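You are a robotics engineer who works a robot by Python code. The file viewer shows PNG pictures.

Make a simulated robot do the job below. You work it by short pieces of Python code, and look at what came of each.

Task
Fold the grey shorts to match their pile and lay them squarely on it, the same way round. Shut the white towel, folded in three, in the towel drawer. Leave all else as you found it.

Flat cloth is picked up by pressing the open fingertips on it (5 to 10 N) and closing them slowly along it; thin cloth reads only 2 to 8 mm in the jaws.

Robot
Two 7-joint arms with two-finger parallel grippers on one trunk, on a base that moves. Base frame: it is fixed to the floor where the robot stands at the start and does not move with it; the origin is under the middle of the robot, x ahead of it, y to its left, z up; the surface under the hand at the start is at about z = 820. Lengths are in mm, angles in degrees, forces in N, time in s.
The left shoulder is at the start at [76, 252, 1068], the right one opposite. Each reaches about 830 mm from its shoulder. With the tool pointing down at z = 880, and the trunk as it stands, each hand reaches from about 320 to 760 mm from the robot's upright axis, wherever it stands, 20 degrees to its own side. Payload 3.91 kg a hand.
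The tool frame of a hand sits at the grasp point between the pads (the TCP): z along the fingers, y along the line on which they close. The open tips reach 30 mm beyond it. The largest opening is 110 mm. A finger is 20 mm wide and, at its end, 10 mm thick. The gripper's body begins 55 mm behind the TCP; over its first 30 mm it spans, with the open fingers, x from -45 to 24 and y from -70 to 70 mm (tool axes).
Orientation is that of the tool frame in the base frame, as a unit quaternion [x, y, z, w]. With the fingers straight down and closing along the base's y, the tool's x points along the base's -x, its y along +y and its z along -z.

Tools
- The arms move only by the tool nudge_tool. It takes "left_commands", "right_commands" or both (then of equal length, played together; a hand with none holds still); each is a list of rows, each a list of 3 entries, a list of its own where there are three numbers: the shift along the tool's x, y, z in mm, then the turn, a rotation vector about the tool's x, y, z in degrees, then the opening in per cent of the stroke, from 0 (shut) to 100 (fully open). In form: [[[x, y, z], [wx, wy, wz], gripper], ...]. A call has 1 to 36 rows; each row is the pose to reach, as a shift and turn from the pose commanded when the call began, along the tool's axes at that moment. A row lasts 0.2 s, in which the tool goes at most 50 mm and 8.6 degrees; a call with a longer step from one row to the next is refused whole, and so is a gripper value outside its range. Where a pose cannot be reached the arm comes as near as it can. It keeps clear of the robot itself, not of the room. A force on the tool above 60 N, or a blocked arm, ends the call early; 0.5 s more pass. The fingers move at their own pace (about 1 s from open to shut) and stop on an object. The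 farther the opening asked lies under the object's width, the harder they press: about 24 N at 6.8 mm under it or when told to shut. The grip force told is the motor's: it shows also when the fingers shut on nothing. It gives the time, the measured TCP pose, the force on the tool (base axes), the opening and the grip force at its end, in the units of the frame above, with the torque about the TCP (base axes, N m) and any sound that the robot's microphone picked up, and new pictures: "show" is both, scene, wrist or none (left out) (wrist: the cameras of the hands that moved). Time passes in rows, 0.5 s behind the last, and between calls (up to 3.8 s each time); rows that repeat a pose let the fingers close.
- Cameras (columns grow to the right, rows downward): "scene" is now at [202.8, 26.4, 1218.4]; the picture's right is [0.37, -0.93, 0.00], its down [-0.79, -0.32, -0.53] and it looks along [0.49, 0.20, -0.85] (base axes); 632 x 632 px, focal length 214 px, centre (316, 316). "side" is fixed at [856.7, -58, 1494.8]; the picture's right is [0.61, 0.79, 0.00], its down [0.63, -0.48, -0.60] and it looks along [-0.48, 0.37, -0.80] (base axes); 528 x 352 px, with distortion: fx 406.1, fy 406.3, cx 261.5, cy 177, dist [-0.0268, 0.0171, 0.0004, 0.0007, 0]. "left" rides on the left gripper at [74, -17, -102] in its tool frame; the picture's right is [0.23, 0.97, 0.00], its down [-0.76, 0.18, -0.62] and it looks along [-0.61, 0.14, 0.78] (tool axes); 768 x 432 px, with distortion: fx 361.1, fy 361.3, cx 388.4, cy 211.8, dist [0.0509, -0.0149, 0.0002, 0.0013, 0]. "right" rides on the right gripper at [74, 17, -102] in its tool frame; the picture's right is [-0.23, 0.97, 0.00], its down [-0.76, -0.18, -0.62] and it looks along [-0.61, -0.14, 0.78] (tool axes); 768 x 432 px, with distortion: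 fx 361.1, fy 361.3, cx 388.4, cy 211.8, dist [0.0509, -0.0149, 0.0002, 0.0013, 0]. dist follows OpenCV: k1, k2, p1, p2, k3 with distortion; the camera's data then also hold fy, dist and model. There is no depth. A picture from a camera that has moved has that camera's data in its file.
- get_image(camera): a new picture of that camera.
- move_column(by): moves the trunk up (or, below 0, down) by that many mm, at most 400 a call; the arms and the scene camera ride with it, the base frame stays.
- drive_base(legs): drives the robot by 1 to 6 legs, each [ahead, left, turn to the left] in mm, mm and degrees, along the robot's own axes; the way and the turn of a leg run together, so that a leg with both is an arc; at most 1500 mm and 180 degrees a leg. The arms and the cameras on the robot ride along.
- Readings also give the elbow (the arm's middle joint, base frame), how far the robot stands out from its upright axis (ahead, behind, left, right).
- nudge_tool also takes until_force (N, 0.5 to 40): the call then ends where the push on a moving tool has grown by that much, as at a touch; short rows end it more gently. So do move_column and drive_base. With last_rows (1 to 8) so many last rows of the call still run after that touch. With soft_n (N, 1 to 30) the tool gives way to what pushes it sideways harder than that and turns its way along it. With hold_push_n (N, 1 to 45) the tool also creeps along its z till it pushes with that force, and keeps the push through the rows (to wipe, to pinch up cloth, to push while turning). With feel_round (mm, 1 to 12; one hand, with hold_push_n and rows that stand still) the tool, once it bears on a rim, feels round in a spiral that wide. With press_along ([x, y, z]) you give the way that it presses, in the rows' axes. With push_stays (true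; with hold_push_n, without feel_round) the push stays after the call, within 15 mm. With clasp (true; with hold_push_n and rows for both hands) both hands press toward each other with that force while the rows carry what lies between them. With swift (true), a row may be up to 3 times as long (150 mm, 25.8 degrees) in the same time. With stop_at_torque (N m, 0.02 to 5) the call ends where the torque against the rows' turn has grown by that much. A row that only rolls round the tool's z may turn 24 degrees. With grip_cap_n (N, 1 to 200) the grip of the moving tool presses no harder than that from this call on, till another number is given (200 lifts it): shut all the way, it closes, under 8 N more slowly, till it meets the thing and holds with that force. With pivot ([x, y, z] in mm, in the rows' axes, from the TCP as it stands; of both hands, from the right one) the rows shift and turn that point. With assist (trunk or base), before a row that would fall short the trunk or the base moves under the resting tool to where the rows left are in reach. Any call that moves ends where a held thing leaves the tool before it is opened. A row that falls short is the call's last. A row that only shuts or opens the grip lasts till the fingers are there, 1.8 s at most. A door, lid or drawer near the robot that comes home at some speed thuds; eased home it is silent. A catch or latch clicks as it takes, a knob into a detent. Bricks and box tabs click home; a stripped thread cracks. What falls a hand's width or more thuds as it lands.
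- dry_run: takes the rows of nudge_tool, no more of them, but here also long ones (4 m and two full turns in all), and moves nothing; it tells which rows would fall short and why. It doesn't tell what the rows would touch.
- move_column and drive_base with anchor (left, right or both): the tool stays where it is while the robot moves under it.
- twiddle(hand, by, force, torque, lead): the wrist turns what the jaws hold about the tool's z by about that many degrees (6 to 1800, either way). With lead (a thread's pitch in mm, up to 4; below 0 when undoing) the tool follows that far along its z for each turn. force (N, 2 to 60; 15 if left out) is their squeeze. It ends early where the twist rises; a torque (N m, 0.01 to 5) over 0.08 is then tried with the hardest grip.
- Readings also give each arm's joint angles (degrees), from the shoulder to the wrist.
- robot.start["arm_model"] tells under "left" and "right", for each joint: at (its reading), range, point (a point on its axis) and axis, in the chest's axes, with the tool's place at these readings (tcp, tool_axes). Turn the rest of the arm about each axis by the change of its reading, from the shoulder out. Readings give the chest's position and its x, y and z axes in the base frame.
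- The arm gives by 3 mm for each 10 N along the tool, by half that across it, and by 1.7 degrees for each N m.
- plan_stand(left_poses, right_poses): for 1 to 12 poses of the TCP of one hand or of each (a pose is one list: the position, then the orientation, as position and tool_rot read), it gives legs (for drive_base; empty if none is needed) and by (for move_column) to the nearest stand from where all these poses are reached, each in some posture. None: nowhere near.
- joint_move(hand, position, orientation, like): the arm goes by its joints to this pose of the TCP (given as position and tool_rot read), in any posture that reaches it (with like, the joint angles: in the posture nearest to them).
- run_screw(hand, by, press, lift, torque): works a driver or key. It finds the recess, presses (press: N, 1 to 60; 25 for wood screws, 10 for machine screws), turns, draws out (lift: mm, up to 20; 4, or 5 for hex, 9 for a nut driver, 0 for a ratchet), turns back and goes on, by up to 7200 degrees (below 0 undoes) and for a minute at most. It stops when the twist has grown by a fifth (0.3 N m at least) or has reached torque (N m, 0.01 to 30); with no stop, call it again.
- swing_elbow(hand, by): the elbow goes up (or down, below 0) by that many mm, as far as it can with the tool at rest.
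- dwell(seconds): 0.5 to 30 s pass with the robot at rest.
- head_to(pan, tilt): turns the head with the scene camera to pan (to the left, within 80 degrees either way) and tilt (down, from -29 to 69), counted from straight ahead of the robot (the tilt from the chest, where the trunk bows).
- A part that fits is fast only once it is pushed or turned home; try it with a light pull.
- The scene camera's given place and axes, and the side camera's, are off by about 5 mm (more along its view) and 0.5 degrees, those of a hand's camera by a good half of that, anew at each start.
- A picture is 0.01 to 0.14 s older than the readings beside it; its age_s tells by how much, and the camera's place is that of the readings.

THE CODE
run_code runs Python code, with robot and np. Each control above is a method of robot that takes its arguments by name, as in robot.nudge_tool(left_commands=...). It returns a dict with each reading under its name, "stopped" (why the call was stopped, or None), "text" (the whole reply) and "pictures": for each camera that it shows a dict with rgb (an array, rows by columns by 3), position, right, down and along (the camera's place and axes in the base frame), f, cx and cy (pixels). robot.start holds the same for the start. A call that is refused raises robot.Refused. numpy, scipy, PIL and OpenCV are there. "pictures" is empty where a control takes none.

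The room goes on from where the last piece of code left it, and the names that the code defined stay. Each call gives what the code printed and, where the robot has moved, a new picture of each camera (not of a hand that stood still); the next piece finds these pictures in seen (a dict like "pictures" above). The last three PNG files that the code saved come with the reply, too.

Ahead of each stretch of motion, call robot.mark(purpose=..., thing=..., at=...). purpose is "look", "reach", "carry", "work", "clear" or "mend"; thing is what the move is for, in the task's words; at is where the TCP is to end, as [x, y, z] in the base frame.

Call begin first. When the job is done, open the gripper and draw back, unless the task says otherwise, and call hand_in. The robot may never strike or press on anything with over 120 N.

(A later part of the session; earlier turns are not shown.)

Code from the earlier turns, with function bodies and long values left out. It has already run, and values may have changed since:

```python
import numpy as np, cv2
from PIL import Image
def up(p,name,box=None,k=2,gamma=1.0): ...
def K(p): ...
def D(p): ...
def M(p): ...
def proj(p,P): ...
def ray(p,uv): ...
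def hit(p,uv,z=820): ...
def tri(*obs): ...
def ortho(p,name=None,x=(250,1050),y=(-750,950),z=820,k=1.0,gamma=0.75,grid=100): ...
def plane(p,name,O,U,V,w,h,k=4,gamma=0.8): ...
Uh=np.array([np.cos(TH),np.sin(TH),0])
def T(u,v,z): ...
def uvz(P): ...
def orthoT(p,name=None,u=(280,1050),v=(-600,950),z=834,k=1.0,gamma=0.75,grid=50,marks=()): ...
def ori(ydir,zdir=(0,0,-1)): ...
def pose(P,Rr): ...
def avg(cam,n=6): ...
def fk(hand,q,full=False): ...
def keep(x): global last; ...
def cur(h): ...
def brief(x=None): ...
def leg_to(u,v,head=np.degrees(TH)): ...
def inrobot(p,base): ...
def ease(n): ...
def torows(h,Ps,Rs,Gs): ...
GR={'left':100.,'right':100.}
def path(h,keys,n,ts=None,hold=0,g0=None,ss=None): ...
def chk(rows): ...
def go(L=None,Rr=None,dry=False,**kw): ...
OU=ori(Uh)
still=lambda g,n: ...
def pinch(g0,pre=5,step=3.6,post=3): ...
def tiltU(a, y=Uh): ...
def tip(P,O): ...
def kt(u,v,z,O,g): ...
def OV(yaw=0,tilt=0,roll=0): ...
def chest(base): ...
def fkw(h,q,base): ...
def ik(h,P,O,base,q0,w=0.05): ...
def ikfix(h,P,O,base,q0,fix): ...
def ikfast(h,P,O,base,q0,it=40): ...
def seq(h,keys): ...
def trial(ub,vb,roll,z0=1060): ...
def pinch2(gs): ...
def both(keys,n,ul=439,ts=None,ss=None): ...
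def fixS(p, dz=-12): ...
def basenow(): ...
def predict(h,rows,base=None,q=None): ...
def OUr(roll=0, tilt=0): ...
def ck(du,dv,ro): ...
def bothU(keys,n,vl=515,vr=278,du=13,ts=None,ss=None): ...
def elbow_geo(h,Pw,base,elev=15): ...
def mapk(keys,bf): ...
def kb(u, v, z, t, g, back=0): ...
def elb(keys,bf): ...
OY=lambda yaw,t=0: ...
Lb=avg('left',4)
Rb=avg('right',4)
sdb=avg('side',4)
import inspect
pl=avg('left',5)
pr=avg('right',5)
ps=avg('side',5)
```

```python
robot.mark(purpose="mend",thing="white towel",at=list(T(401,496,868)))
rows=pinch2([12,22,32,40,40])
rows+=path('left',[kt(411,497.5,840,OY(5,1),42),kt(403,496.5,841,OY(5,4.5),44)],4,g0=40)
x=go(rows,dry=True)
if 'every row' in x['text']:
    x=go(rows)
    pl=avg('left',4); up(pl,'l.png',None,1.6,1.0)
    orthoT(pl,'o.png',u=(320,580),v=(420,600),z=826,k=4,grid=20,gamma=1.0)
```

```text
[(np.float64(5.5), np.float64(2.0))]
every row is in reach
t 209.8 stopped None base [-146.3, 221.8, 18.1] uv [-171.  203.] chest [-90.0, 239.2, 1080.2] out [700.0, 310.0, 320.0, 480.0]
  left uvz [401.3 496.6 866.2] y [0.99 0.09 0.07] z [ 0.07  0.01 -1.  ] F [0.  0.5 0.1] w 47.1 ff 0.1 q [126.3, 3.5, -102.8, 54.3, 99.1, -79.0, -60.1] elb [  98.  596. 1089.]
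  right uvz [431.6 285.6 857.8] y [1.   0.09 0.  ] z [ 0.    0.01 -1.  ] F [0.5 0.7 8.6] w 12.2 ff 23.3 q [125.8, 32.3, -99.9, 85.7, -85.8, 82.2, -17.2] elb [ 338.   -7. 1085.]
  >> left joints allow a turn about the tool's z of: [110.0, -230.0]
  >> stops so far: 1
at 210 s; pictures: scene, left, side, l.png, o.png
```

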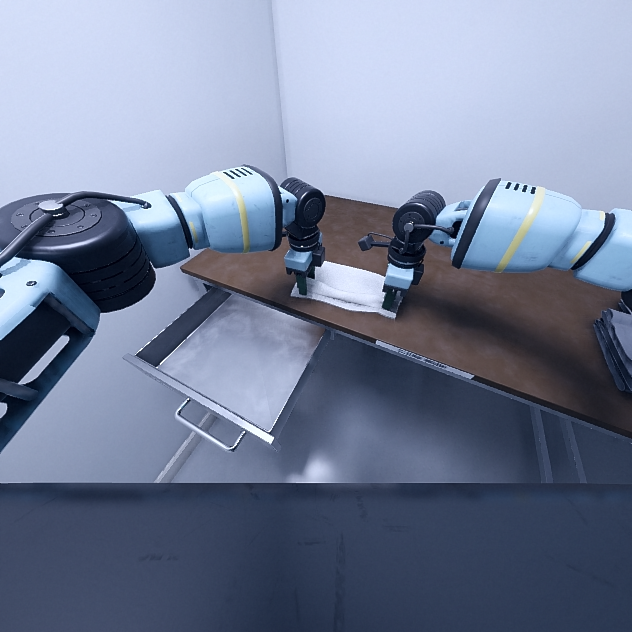

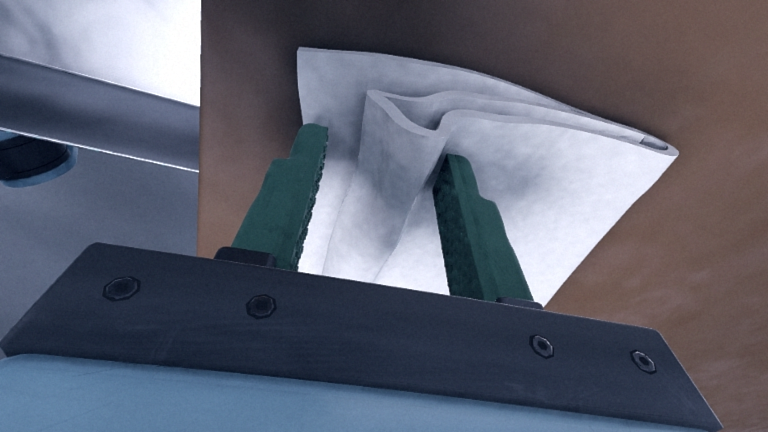

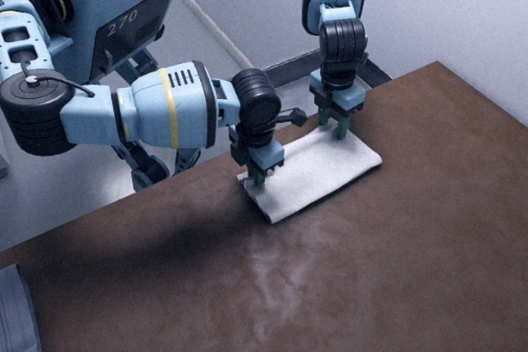

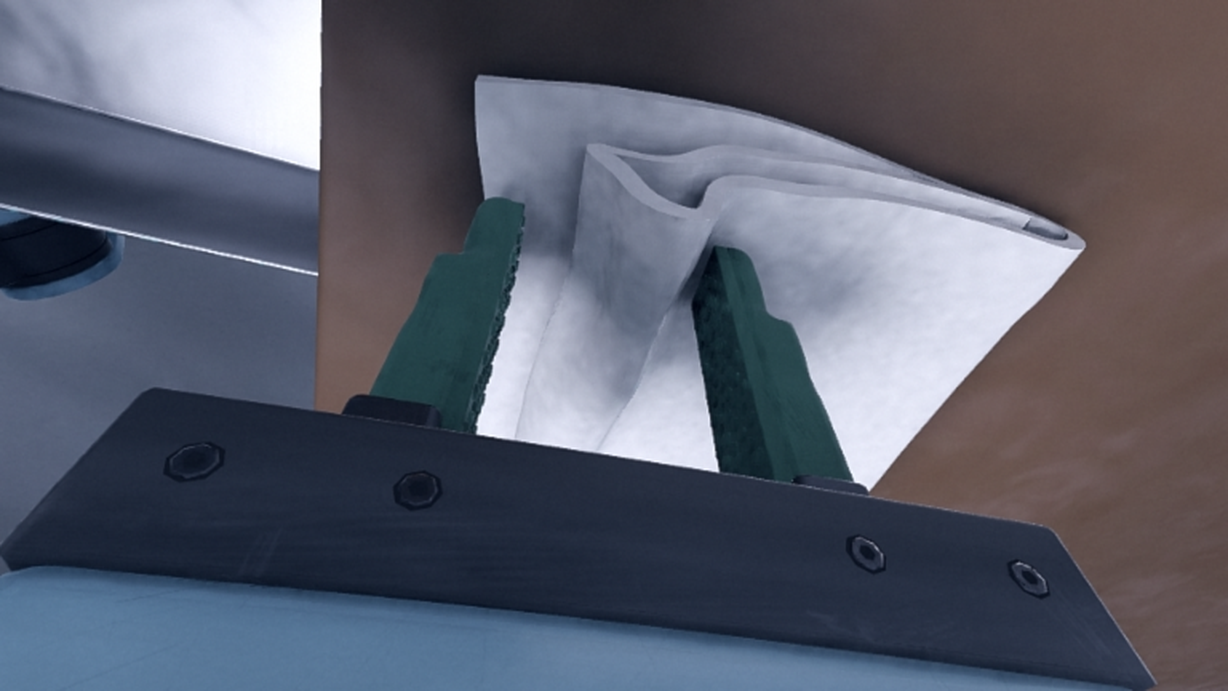

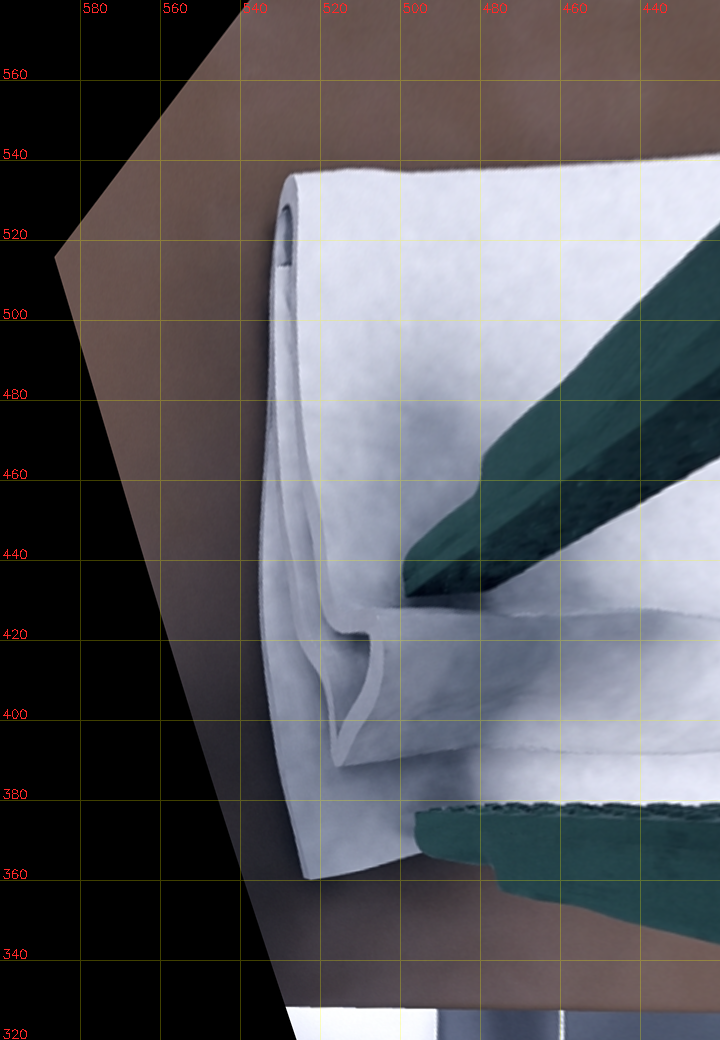

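```python
robot.mark(purpose="mend",thing="white towel",at=list(T(406,497,857)))
rows=path('left',[kt(409.5,497,830.5,OY(5,4.6),44)],3)
x=go(rows)
gs=[44]*6+[39,34,29,24,19,0,0,0]
dt=[0]*6+[0.5,1.1,1.8,2.7,3.6,3.6,3.6,3.6]
rows=[[[0,0,0],[-d,0,0],g] for g,d in zip(gs,dt)]
x=go(rows,hold_push_n=9)
pl=avg('left',4); up(pl,'l.png',(150,0,768,330),2,1.0)
```

```text
t 210.8 stopped None base [-146.3, 221.8, 18.1] uv [-171.  203.] chest [-90.1, 239.1, 1080.2] out [700.0, 310.0, 310.0, 480.0]
  left uvz [407. 497. 861.] y [0.99 0.09 0.08] z [ 0.08  0.01 -1.  ] F [-0.4 -0.   1.1] w 47.1 ff 0.0 q [125.6, 2.5, -102.8, 52.1, 98.5, -78.5, -61.1] elb [ 101.  590. 1085.]
  right uvz [431.5 285.6 857.8] y [1.   0.09 0.  ] z [ 0.    0.01 -1.  ] F [1.1 0.6 8.5] w 12.2 ff 23.0 q [125.8, 32.3, -99.9, 85.7, -85.8, 82.2, -17.2] elb [ 338.   -7. 1085.]
  >> left joints allow a turn about the tool's z of: [110.0, -230.0]
  >> stops so far: 1
t 214.4 stopped None base [-146.3, 221.8, 18.1] uv [-171.  203.] chest [-90.5, 239.0, 1080.2] out [700.0, 310.0, 320.0, 480.0]
  left uvz [408.9 496.6 857.2] y [0.98 0.09 0.15] z [ 0.15  0.02 -0.99] F [-0.3  0.4  8.9] w 10.0 ff 23.4 q [125.5, 4.9, -102.9, 57.4, 95.3, -74.1, -57.5] elb [  95.  603. 1085.]
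  right uvz [431.3 285.5 857.9] y [1.   0.09 0.  ] z [ 0.    0.01 -1.  ] F [1.5 0.8 8. ] w 12.2 ff 23.1 q [125.8, 32.3, -99.9, 85.7, -85.9, 82.1, -17.2] elb [ 338.   -7. 1085.]
  >> left joints allow a turn about the tool's z of: [110.0, -230.0]
  >> stops so far: 1
at 214 s; pictures: scene, left, side, l.png
```

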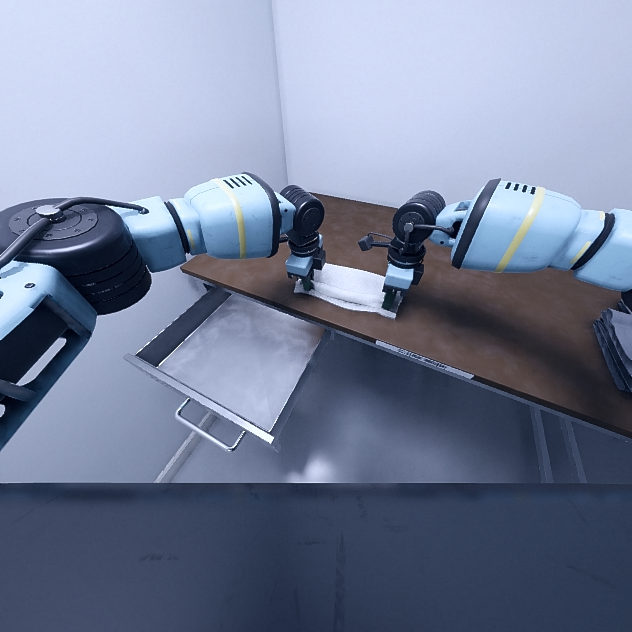

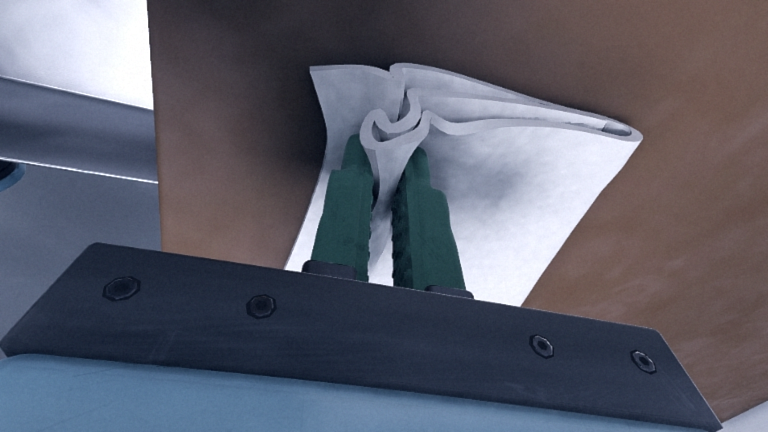

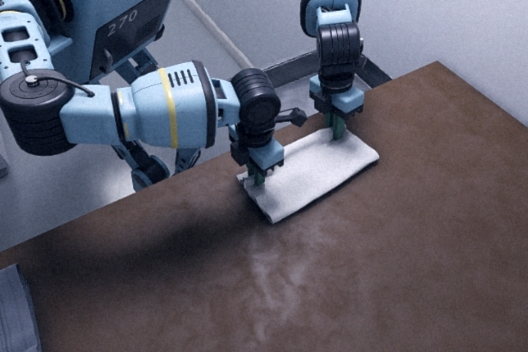

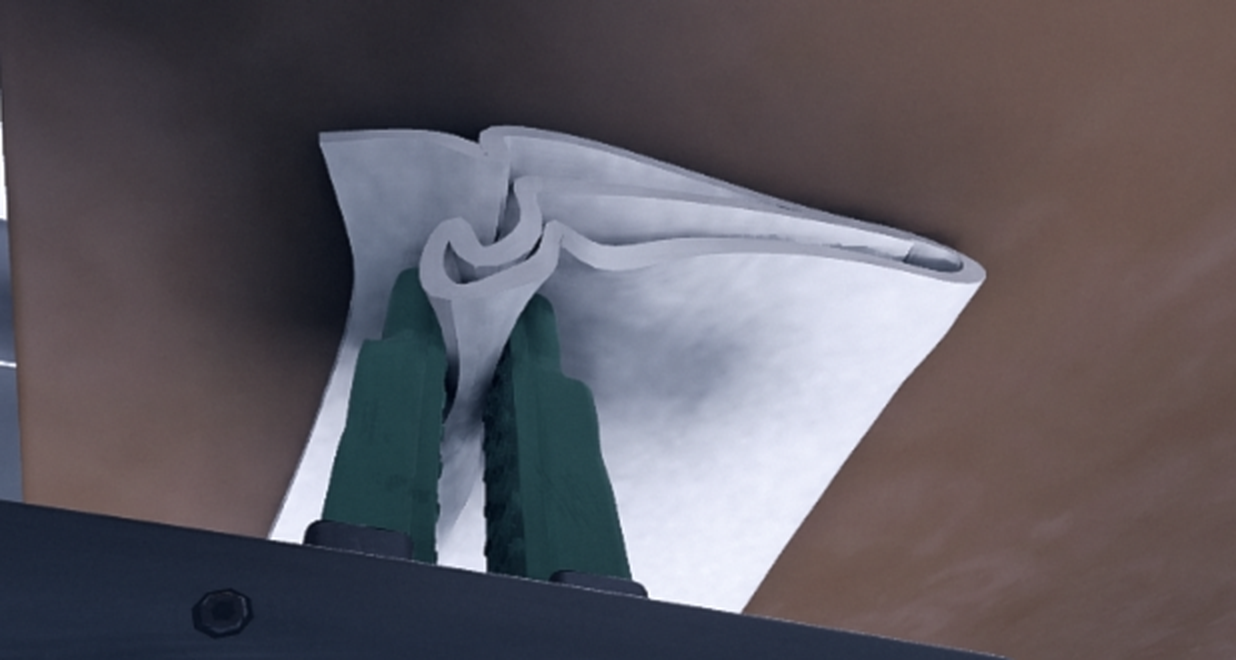

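```python
pl=avg('left',8); up(pl,'l.png',(280,40,500,240),5,1.2)
orthoT(pl,'o.png',u=(320,580),v=(420,600),z=826,k=4,grid=20,gamma=1.0)
ps=avg('scene',8); up(ps,'s.png',(270,240,430,340),7,1.6)
```

```text
at 214 s; pictures: l.png, o.png, s.png
```

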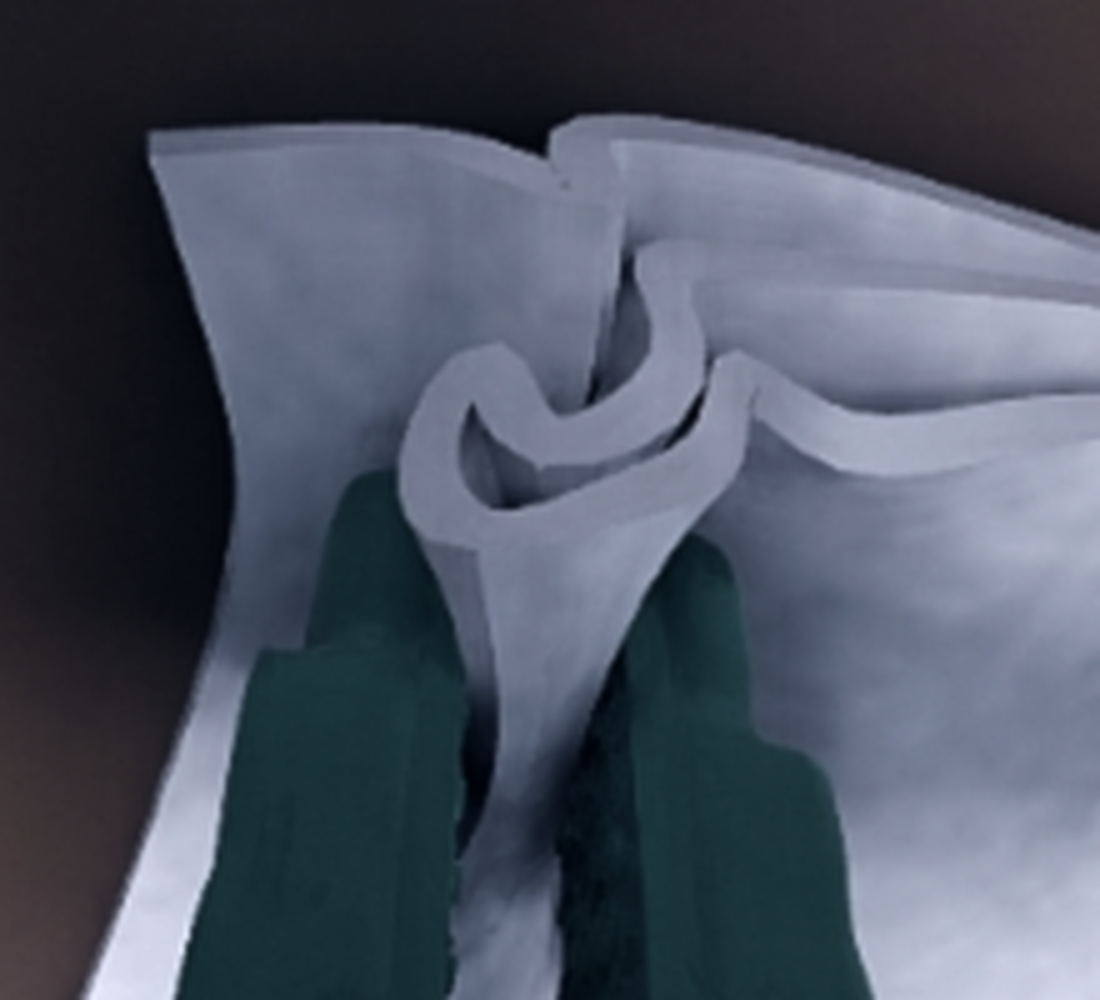

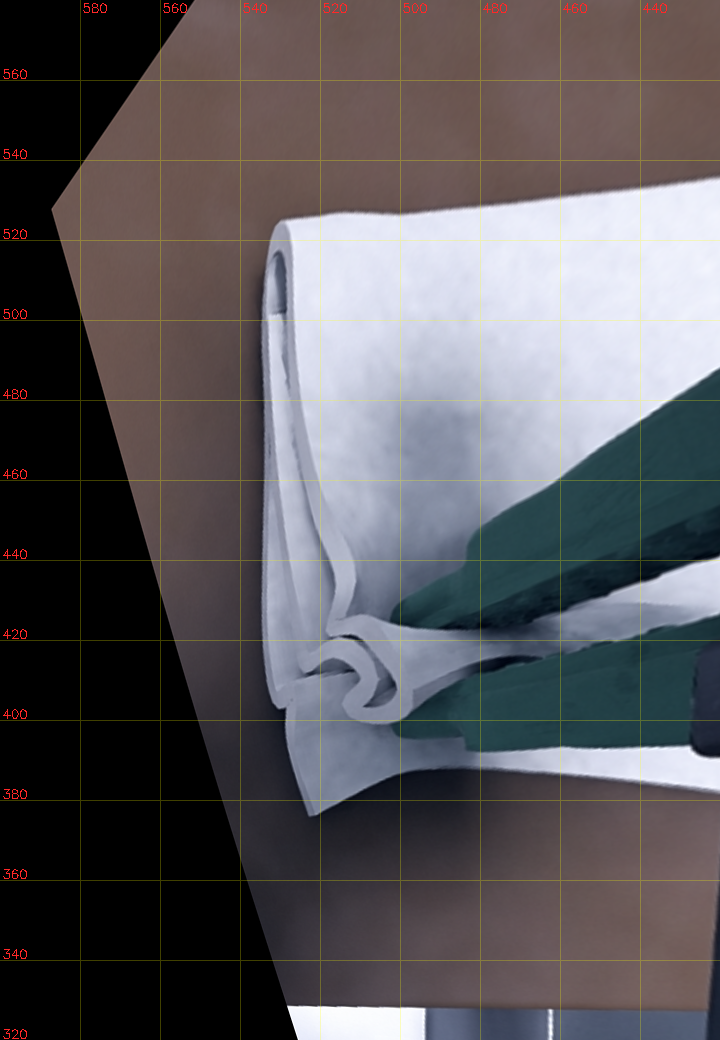

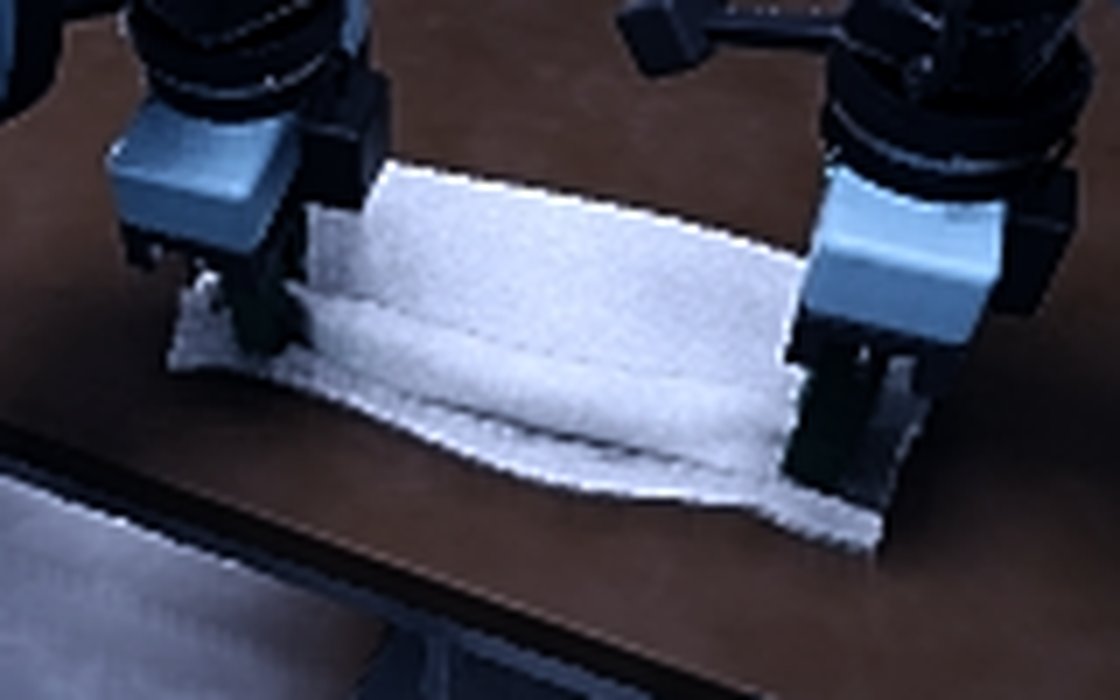

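```python
robot.mark(purpose="carry",thing="white towel",at=list(T(180,685,716)))
L=path('left',[kt(421,497.5,895,OY(5,3),0)],7)
Rr=path('right',[kt(439,286,895,OY(5,0),0)],7)
x=go(L,Rr,dry=True)
if 'every row' in x['text']:
    x=go(L,Rr)
    pl=avg('left',4); up(pl,'l.png',(150,0,768,330),2,1.0)
    ps=avg('scene',6); up(ps,'s.png',(250,200,450,350),6,1.4)
```

```text
[(np.float64(13.1), np.float64(1.1)), (np.float64(12.9), np.float64(0.1))]
every row is in reach
t 216.0 stopped None base [-146.3, 221.8, 18.1] uv [-171.  203.] chest [-89.7, 239.2, 1080.2] out [720.0, 310.0, 310.0, 470.0]
  left uvz [419.4 497.7 919.9] y [1.   0.09 0.05] z [ 0.05  0.   -1.  ] F [-0.3 -0.  -0.1] w 9.8 ff 22.5 q [128.7, -2.3, -98.2, 40.9, 100.1, -87.2, -67.4] elb [ 109.  563. 1105.]
  right uvz [439.4 286.1 921. ] y [ 1.    0.09 -0.  ] z [-0.   -0.01 -1.  ] F [-0.1  0.3 -0.2] w 11.7 ff 22.1 q [130.8, 31.5, -96.8, 82.9, -82.0, 89.2, -19.0] elb [ 336.   -4. 1113.]
  >> left joints allow a turn about the tool's z of: [100.0, -240.0]
  >> right joints allow a turn about the tool's z of: [190.0, -150.0]
  >> stops so far: 1
at 216 s; pictures: scene, right, left, side, l.png, s.png
```

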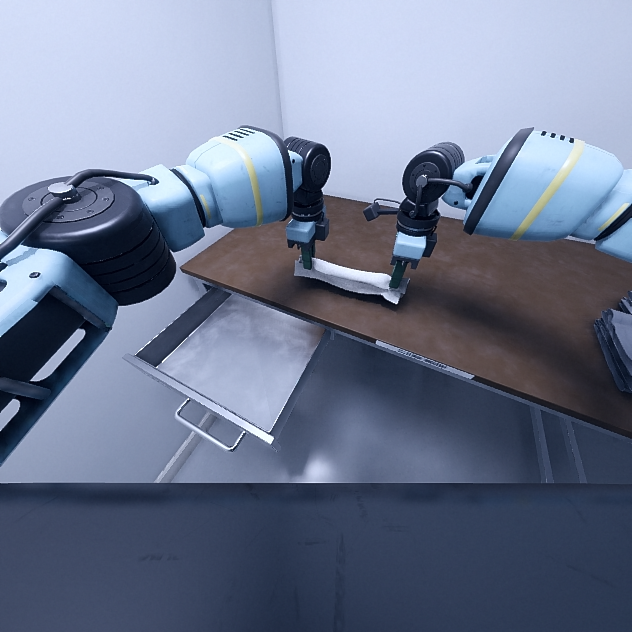

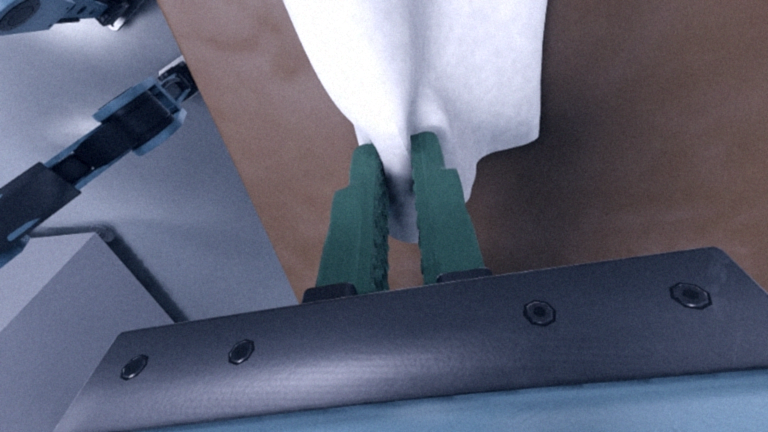

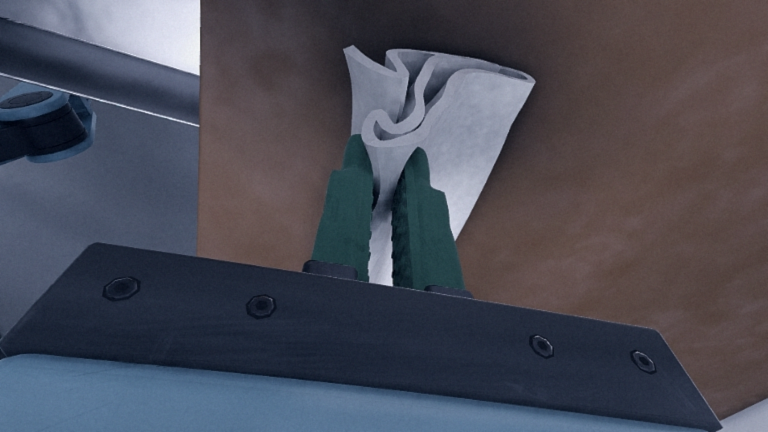

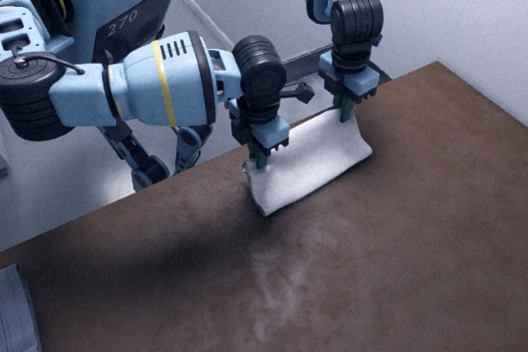

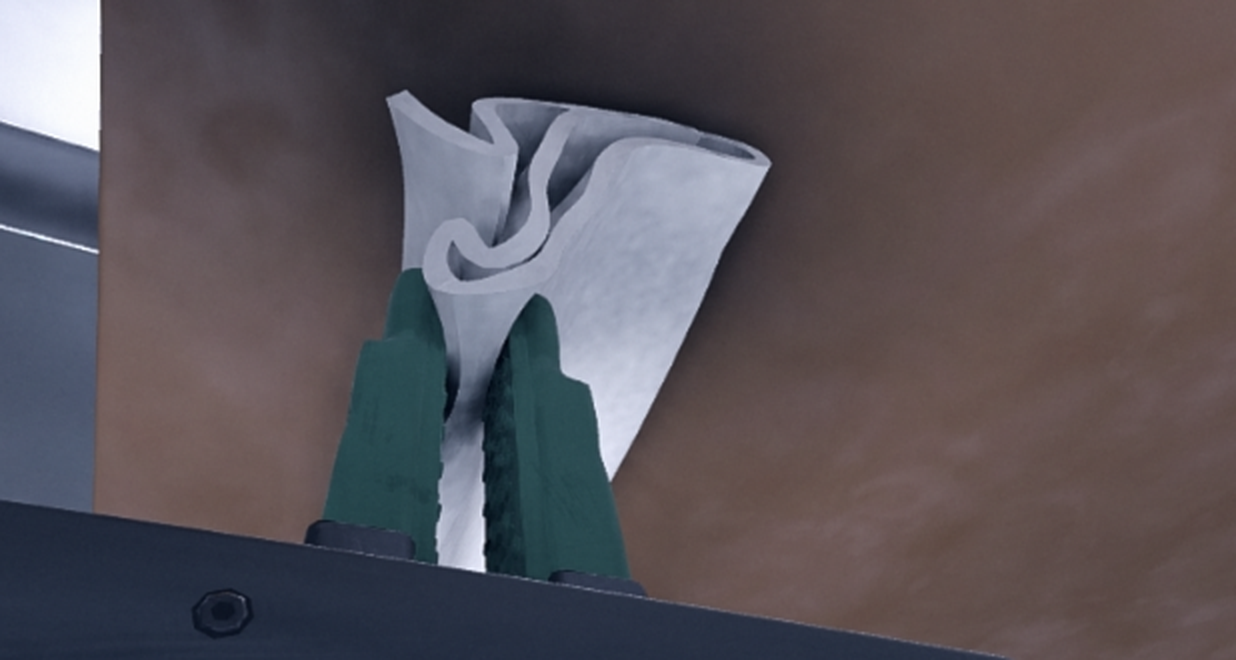

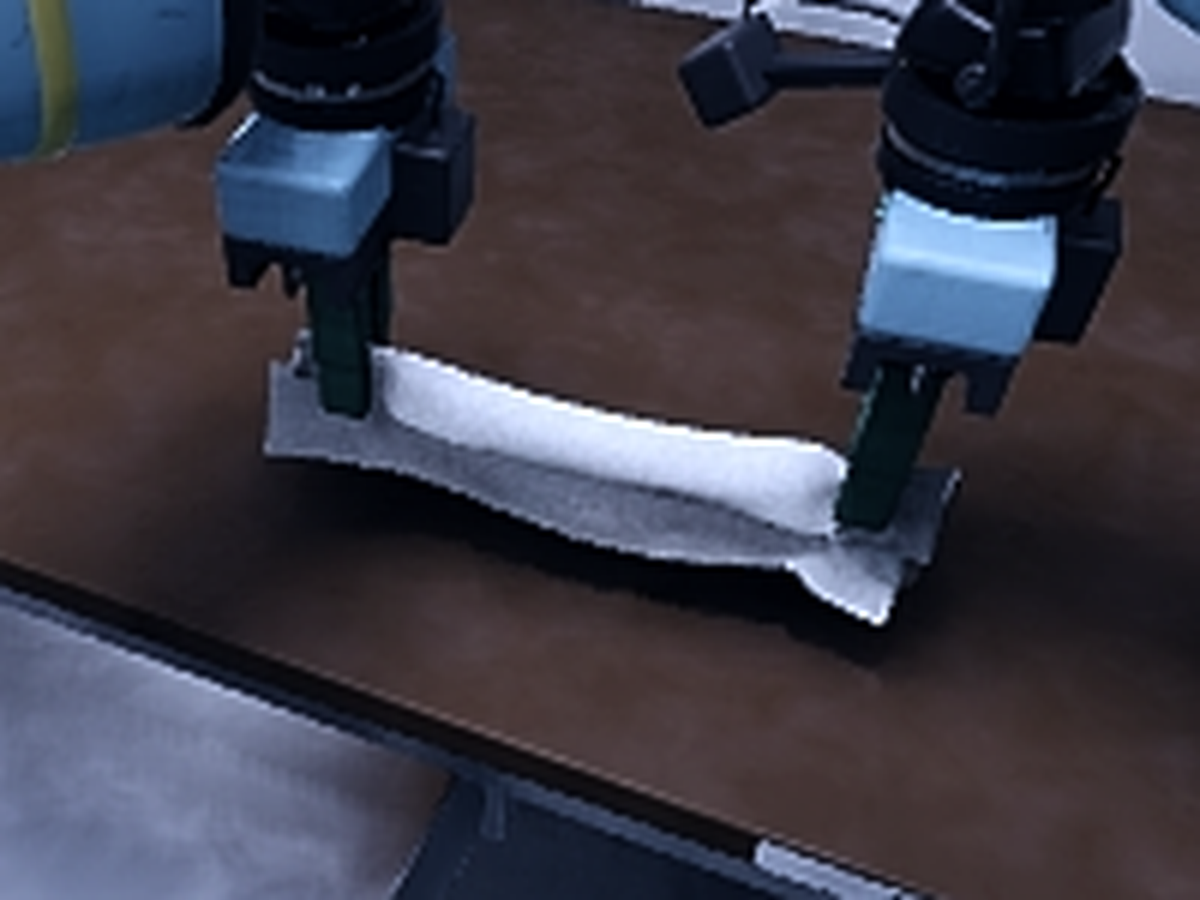

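```python
VL=697; VR=VL-212
KL=[kt(414,515,962,OY(4),0),kt(345,610,970,OY(2),0),kt(280,VL-5,935,OU,0),kt(272,VL,830,OU,0)]
KR=[kt(429,303.5,962,OY(4),0),kt(352,398,970,OY(2),0),kt(280,VR-5,935,OU,0),kt(272,VR,830,OU,0)]
ts=[0.19,0.47,0.75,1.0]
L=path('left',KL,22,ts=ts); Rr=path('right',KR,22,ts=ts)
x=go(L,Rr,dry=True)
print('elbow',predict('left',L)[:,1].max())
def rowpts(h,rows):
    P0_,R0=cur(h); return np.array([P0_+R0.apply(r[0]) for r in rows])
print(np.linalg.norm(rowpts('left',L)-rowpts('right',Rr),axis=1).round(1))
# later keys
KL2=[kt(215,VL,740,OY(0,-6),0),kt(160,VL,703,OY(0,-14),0),kt(170,VL,686,OY(0,-12),0),kt(170,VL,800,OU,45)]
KR2=[kt(215,VR,740,OY(0,-6),0),kt(160,VR,703,OY(0,-14),0),kt(170,VR,686,OY(0,-12),0),kt(170,VR,800,OU,45)]
y=robot.dry_run(left_commands=seq('left',KL+KL2),right_commands=seq('right',KR+KR2)); print(y['text'])
print(elb(KL+KL2,basenow()))
```

```text
[(np.float64(30.6), np.float64(0.8)), (np.float64(31.5), np.float64(0.4))]
every row is in reach
elbow 746.1428498106519
[212.6 212.6 212.5 212.4 212.2 212.  211.9 212.  212.  212.1 212.1 212.1
 212.  212.  212.  212.  212.  212.  212.  212.  212.  212. ]
every row is in reach
[616, 740, 806, 820, 834, 840, 837, 860]
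at 216 s; pictures: scene, side
```

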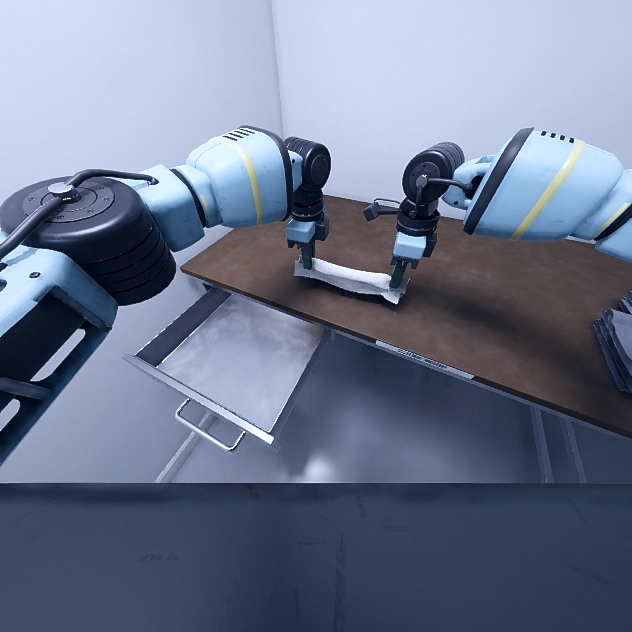

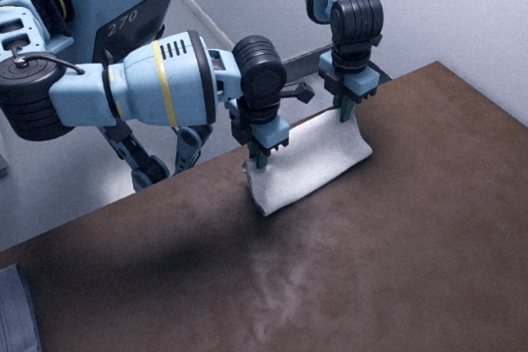

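```python
x=go(L,Rr)
pl=avg('left',4); up(pl,'l.png',None,1.6,1.0)
pr=avg('right',4); up(pr,'r.png',None,1.6,1.0)
ps=avg('scene',6); up(ps,'s.png',(110,230,370,470),4.5,1.2)
```

```text
t 221.5 stopped None base [-146.3, 221.8, 18.1] uv [-171.  203.] chest [-89.6, 239.2, 1079.7] out [670.0, 310.0, 510.0, 310.0]
  left uvz [270.6 697.1 861.6] y [ 1.    0.   -0.01] z [-0.01  0.01 -1.  ] F [-0.  -0.6 -0.1] w 9.6 ff 22.3 q [127.4, 37.9, -102.3, 78.7, 95.7, -82.7, -74.9] elb [ -30.  745. 1090.]
  right uvz [270.8 484.4 859.5] y [ 1.    0.01 -0.  ] z [-0. -0. -1.] F [ 0.1  0.6 -0.1] w 11.6 ff 21.4 q [126.1, -1.2, -99.5, 73.7, -83.0, 82.1, 8.7] elb [ 290.  179. 1089.]
  >> left joints allow a turn about the tool's z of: [90.0, -250.0]
  >> right joints allow a turn about the tool's z of: [170.0, -180.0]
  >> stops so far: 1
at 222 s; pictures: scene, right, left, side, l.png, r.png, s.png
```

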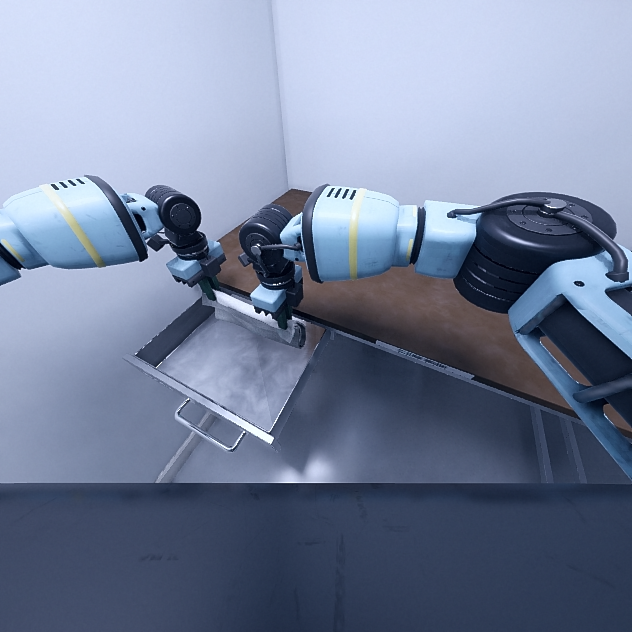

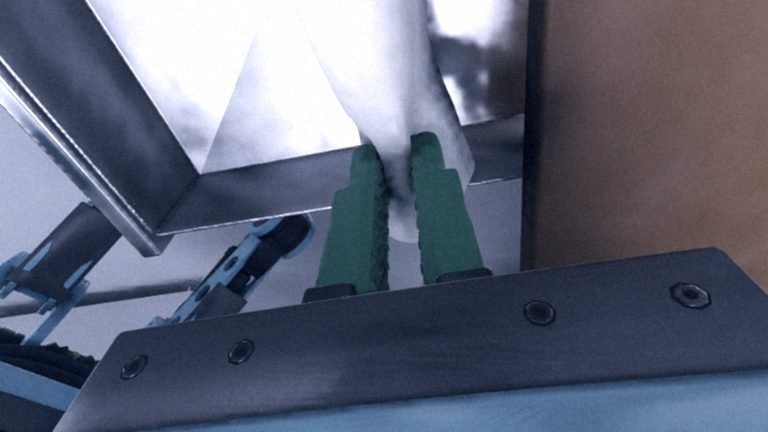

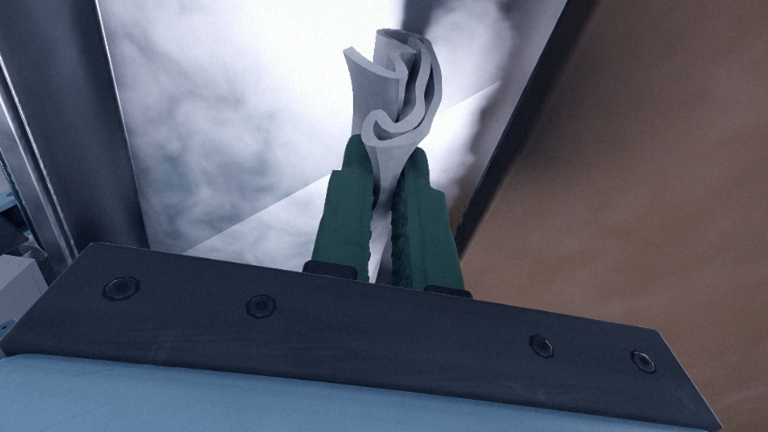

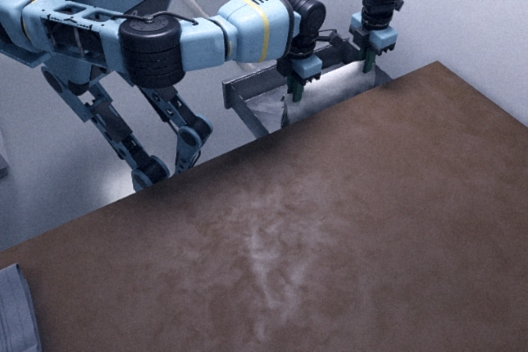

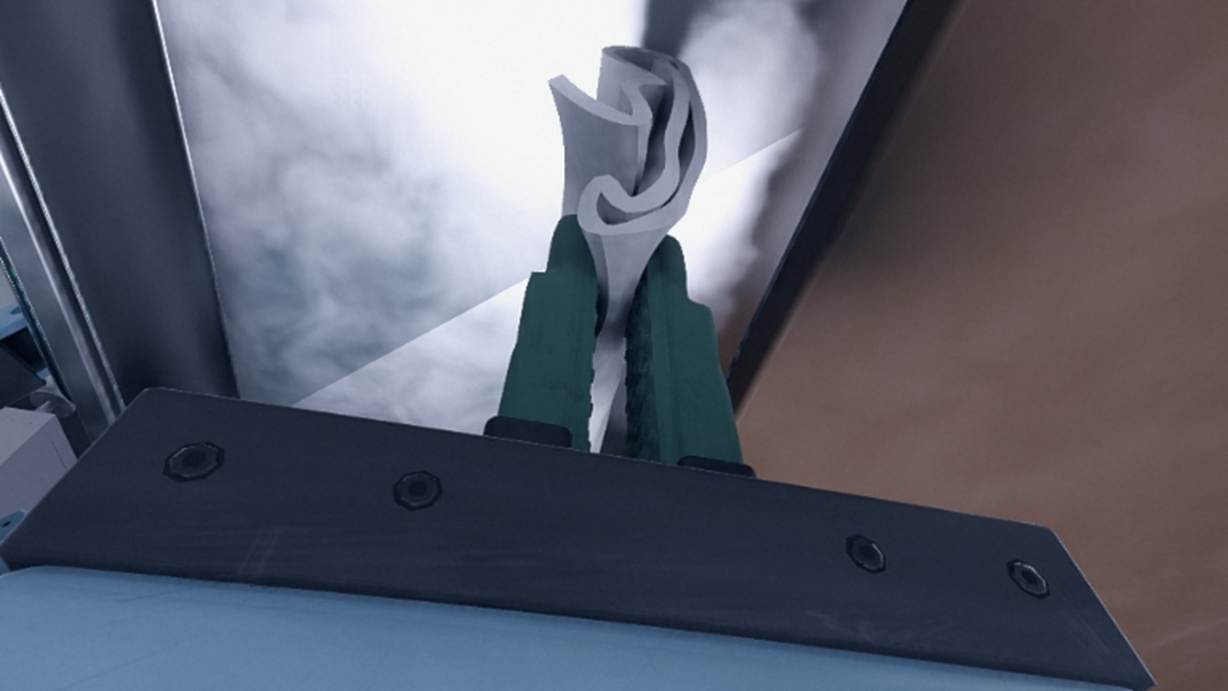

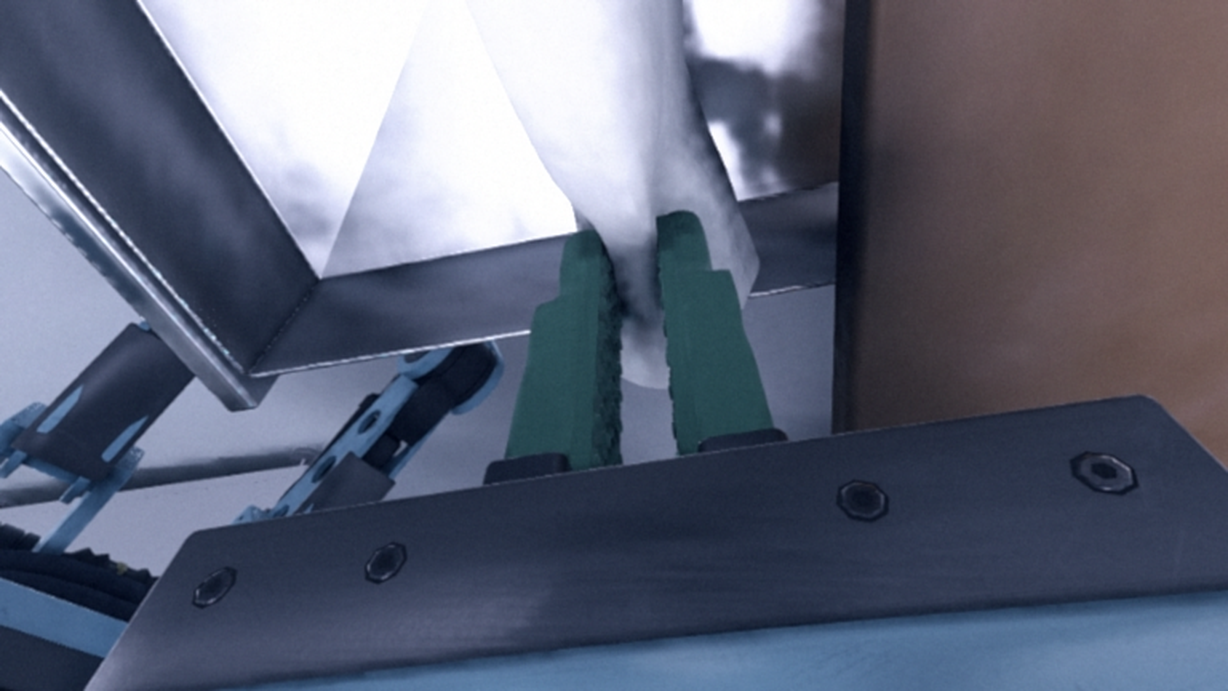

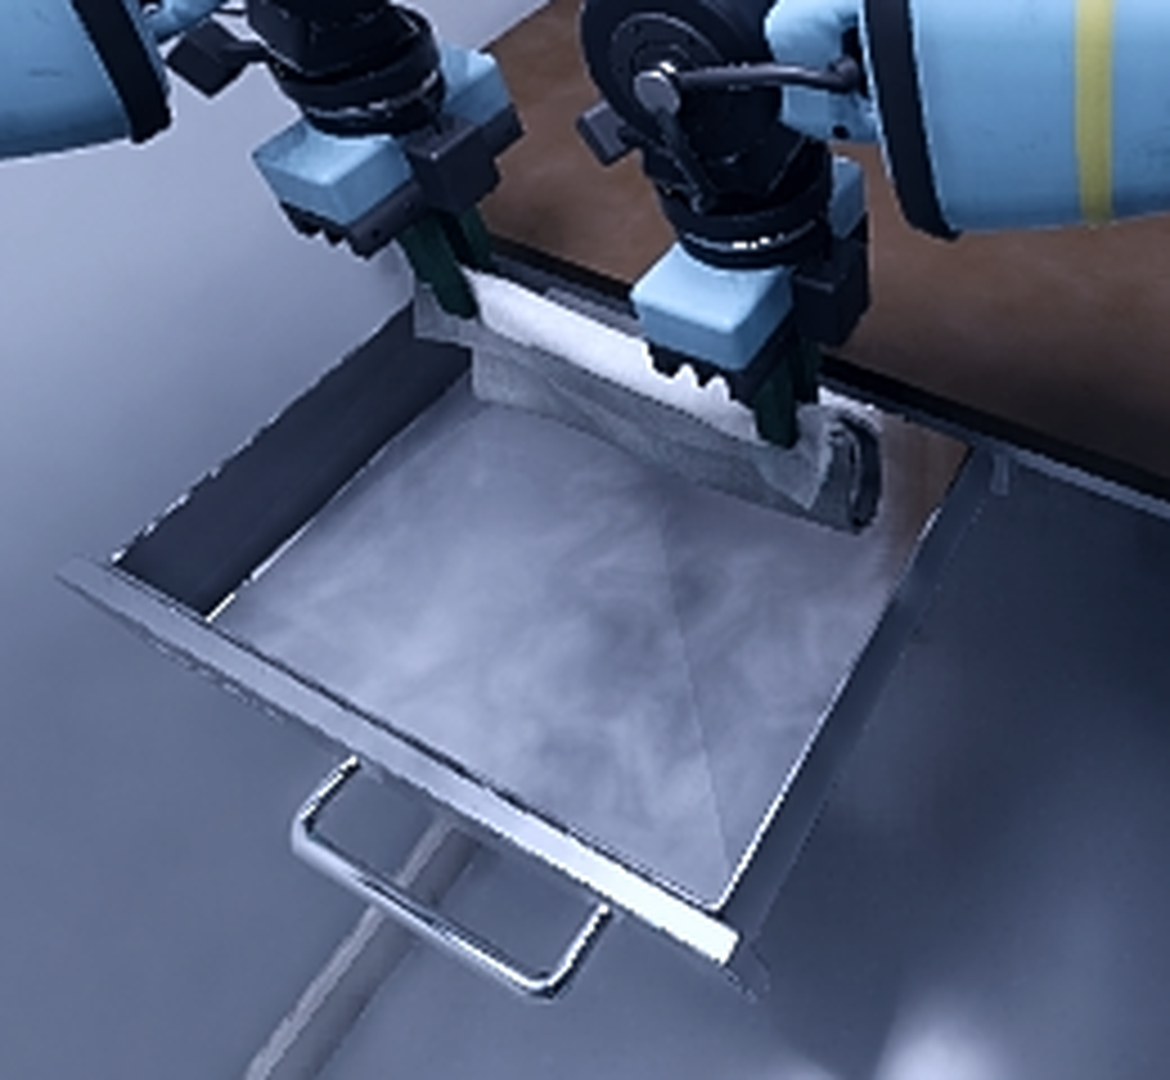

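```python
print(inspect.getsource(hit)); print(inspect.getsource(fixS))
pS=fixS(ps)
def ray(p,px):
    a=hit(p,px,700.); c=np.array(p['position'],float); return c,(a-c)/np.linalg.norm(a-c)
def onU(p,px,u):
    c,d=ray(p,px); t=(u-c@Uh)/(d@Uh); return uvz(c+t*d)
for nm,q in dict(bl=(478,398),bm=(660,468),br=(850,530),tailL=(418,338),tailR=(812,508),tipL=(462,315),tipR=(778,447)).items():
    px=(110+q[0]/4.5-0.5,230+q[1]/4.5-0.5)
    print(nm,[onU(pS,px,u).round(0) for u in (250,262,274)])
```

```text
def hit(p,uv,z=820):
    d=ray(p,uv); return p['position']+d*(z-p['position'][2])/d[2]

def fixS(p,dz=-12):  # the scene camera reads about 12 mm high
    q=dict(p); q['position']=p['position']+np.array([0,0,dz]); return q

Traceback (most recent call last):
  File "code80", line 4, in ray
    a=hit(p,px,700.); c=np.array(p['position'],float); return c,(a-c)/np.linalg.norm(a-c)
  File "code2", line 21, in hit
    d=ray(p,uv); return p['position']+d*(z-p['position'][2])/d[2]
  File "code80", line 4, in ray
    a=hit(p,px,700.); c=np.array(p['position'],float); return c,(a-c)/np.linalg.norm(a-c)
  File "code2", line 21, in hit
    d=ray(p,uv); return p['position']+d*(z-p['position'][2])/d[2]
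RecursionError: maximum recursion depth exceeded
at 222 s; pictures: none, as the robot has not moved
```

```python
print(pl.keys(), ps.keys())
def ray(p,uv):
    f=p['f']; fy=p.get('fy',f) or f
    K=np.array([[f,0,p['cx']],[0,fy,p['cy']],[0,0,1.]])
    d=p.get('dist',None); d=np.zeros(5) if d is None else np.array(d,float)
    x,y=cv2.undistortPoints(np.array([[uv]],float),K,d)[0,0]
    r=x*np.array(p['right'])+y*np.array(p['down'])+np.array(p['along']); return r/np.linalg.norm(r)
print(proj(pl,hit(pl,(100,50),700)))
def onU(p,px,u):
    c=np.array(p['position'],float); d=ray(p,px); t=(u-c@Uh)/(d@Uh); return uvz(c+t*d)
for nm,q in dict(bl=(478,398),bm=(660,468),br=(850,530),tailL=(418,338),tailR=(812,508),tipL=(462,315),tipR=(778,447)).items():
    px=(110+q[0]/4.5-0.5,230+q[1]/4.5-0.5)
    print(nm,[onU(pS,px,u).round(0) for u in (250,262,274)])
print(tri([pS,pl],[(110+478/4.5-.5,230+398/4.5-.5),(605/1.6,48/1.6)]) if False else '')
```

```text
dict_keys(['position', 'right', 'down', 'along', 'f', 'cx', 'cy', 'fy', 'dist', 'model', 'age_s', 'rgb']) dict_keys(['position', 'right', 'down', 'along', 'f', 'cx', 'cy', 'age_s', 'rgb'])
[99.96388299 50.00208435]
bl [array([250., 705., 760.]), array([262., 727., 736.]), array([274., 749., 711.])]
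bm [array([250., 568., 767.]), array([262., 583., 743.]), array([274., 597., 719.])]
br [array([250., 444., 786.]), array([262., 452., 762.]), array([274., 460., 739.])]
tailL [array([250., 731., 803.]), array([262., 754., 780.]), array([274., 778., 758.])]
tailR [array([250., 466., 792.]), array([262., 475., 769.]), array([274., 484., 747.])]
tipL [array([250., 677., 845.]), array([262., 697., 825.]), array([274., 718., 805.])]
tipR [array([250., 480., 838.]), array([262., 490., 817.]), array([274., 500., 797.])]
at 222 s; pictures: none, as the robot has not moved
```

```python
prof=[(272,792,0),(259,767,-1.5),(223,738,-6),(181,713,-12),(148,700,-15),(156,690,-12)]
KL=[kt(u,VL,z,OY(0,t),0) for u,z,t in prof]
KR=[kt(u,VR,z-1,OY(0,t),0) for u,z,t in prof]
ts=[0.17,0.30,0.52,0.74,0.91,1.0]
L=path('left',KL,18,ts=ts); Rr=path('right',KR,18,ts=ts)
x=go(L,Rr,dry=True); e=predict('left',L)[:,1].max(); print('elbow',e)
if 'every row' in x['text'] and e<800:
    x=go(L,Rr)
    pl=avg('left',4); up(pl,'l.png',None,1.6,1.0)
    pr=avg('right',4); up(pr,'r.png',None,1.6,1.0)
    ps=avg('scene',6); up(ps,'s.png',(110,230,370,470),4.5,1.2)
```

```text
[(np.float64(17.1), np.float64(2.0)), (np.float64(17.1), np.float64(2.0))]
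every row is in reach
elbow 766.6526903861144
t 226.0 stopped None base [-146.4, 221.8, 18.1] uv [-171.  203.] chest [-90.0, 238.8, 1079.4] out [600.0, 310.0, 540.0, 310.0]
  left uvz [162.5 696.7 721.6] y [ 0.98 -0.   -0.21] z [-0.21 -0.   -0.98] F [-1.5 -0.1  5.5] w 9.2 ff 21.4 q [116.4, 45.3, -110.1, 88.8, 90.7, -77.3, -71.4] elb [ -71.  765. 1034.]
  right uvz [161.4 484.9 720.3] y [ 0.98 -0.   -0.21] z [-0.21  0.   -0.98] F [-1.2  0.1  4.3] w 11.2 ff 20.9 q [110.2, -5.7, -104.9, 75.6, -85.9, 70.2, 15.1] elb [269. 197. 995.]
  >> left joints allow a turn about the tool's z of: [100.0, -240.0]
  >> right joints allow a turn about the tool's z of: [160.0, -180.0]
  >> stops so far: 1
at 226 s; pictures: scene, right, left, side, l.png, r.png, s.png
```

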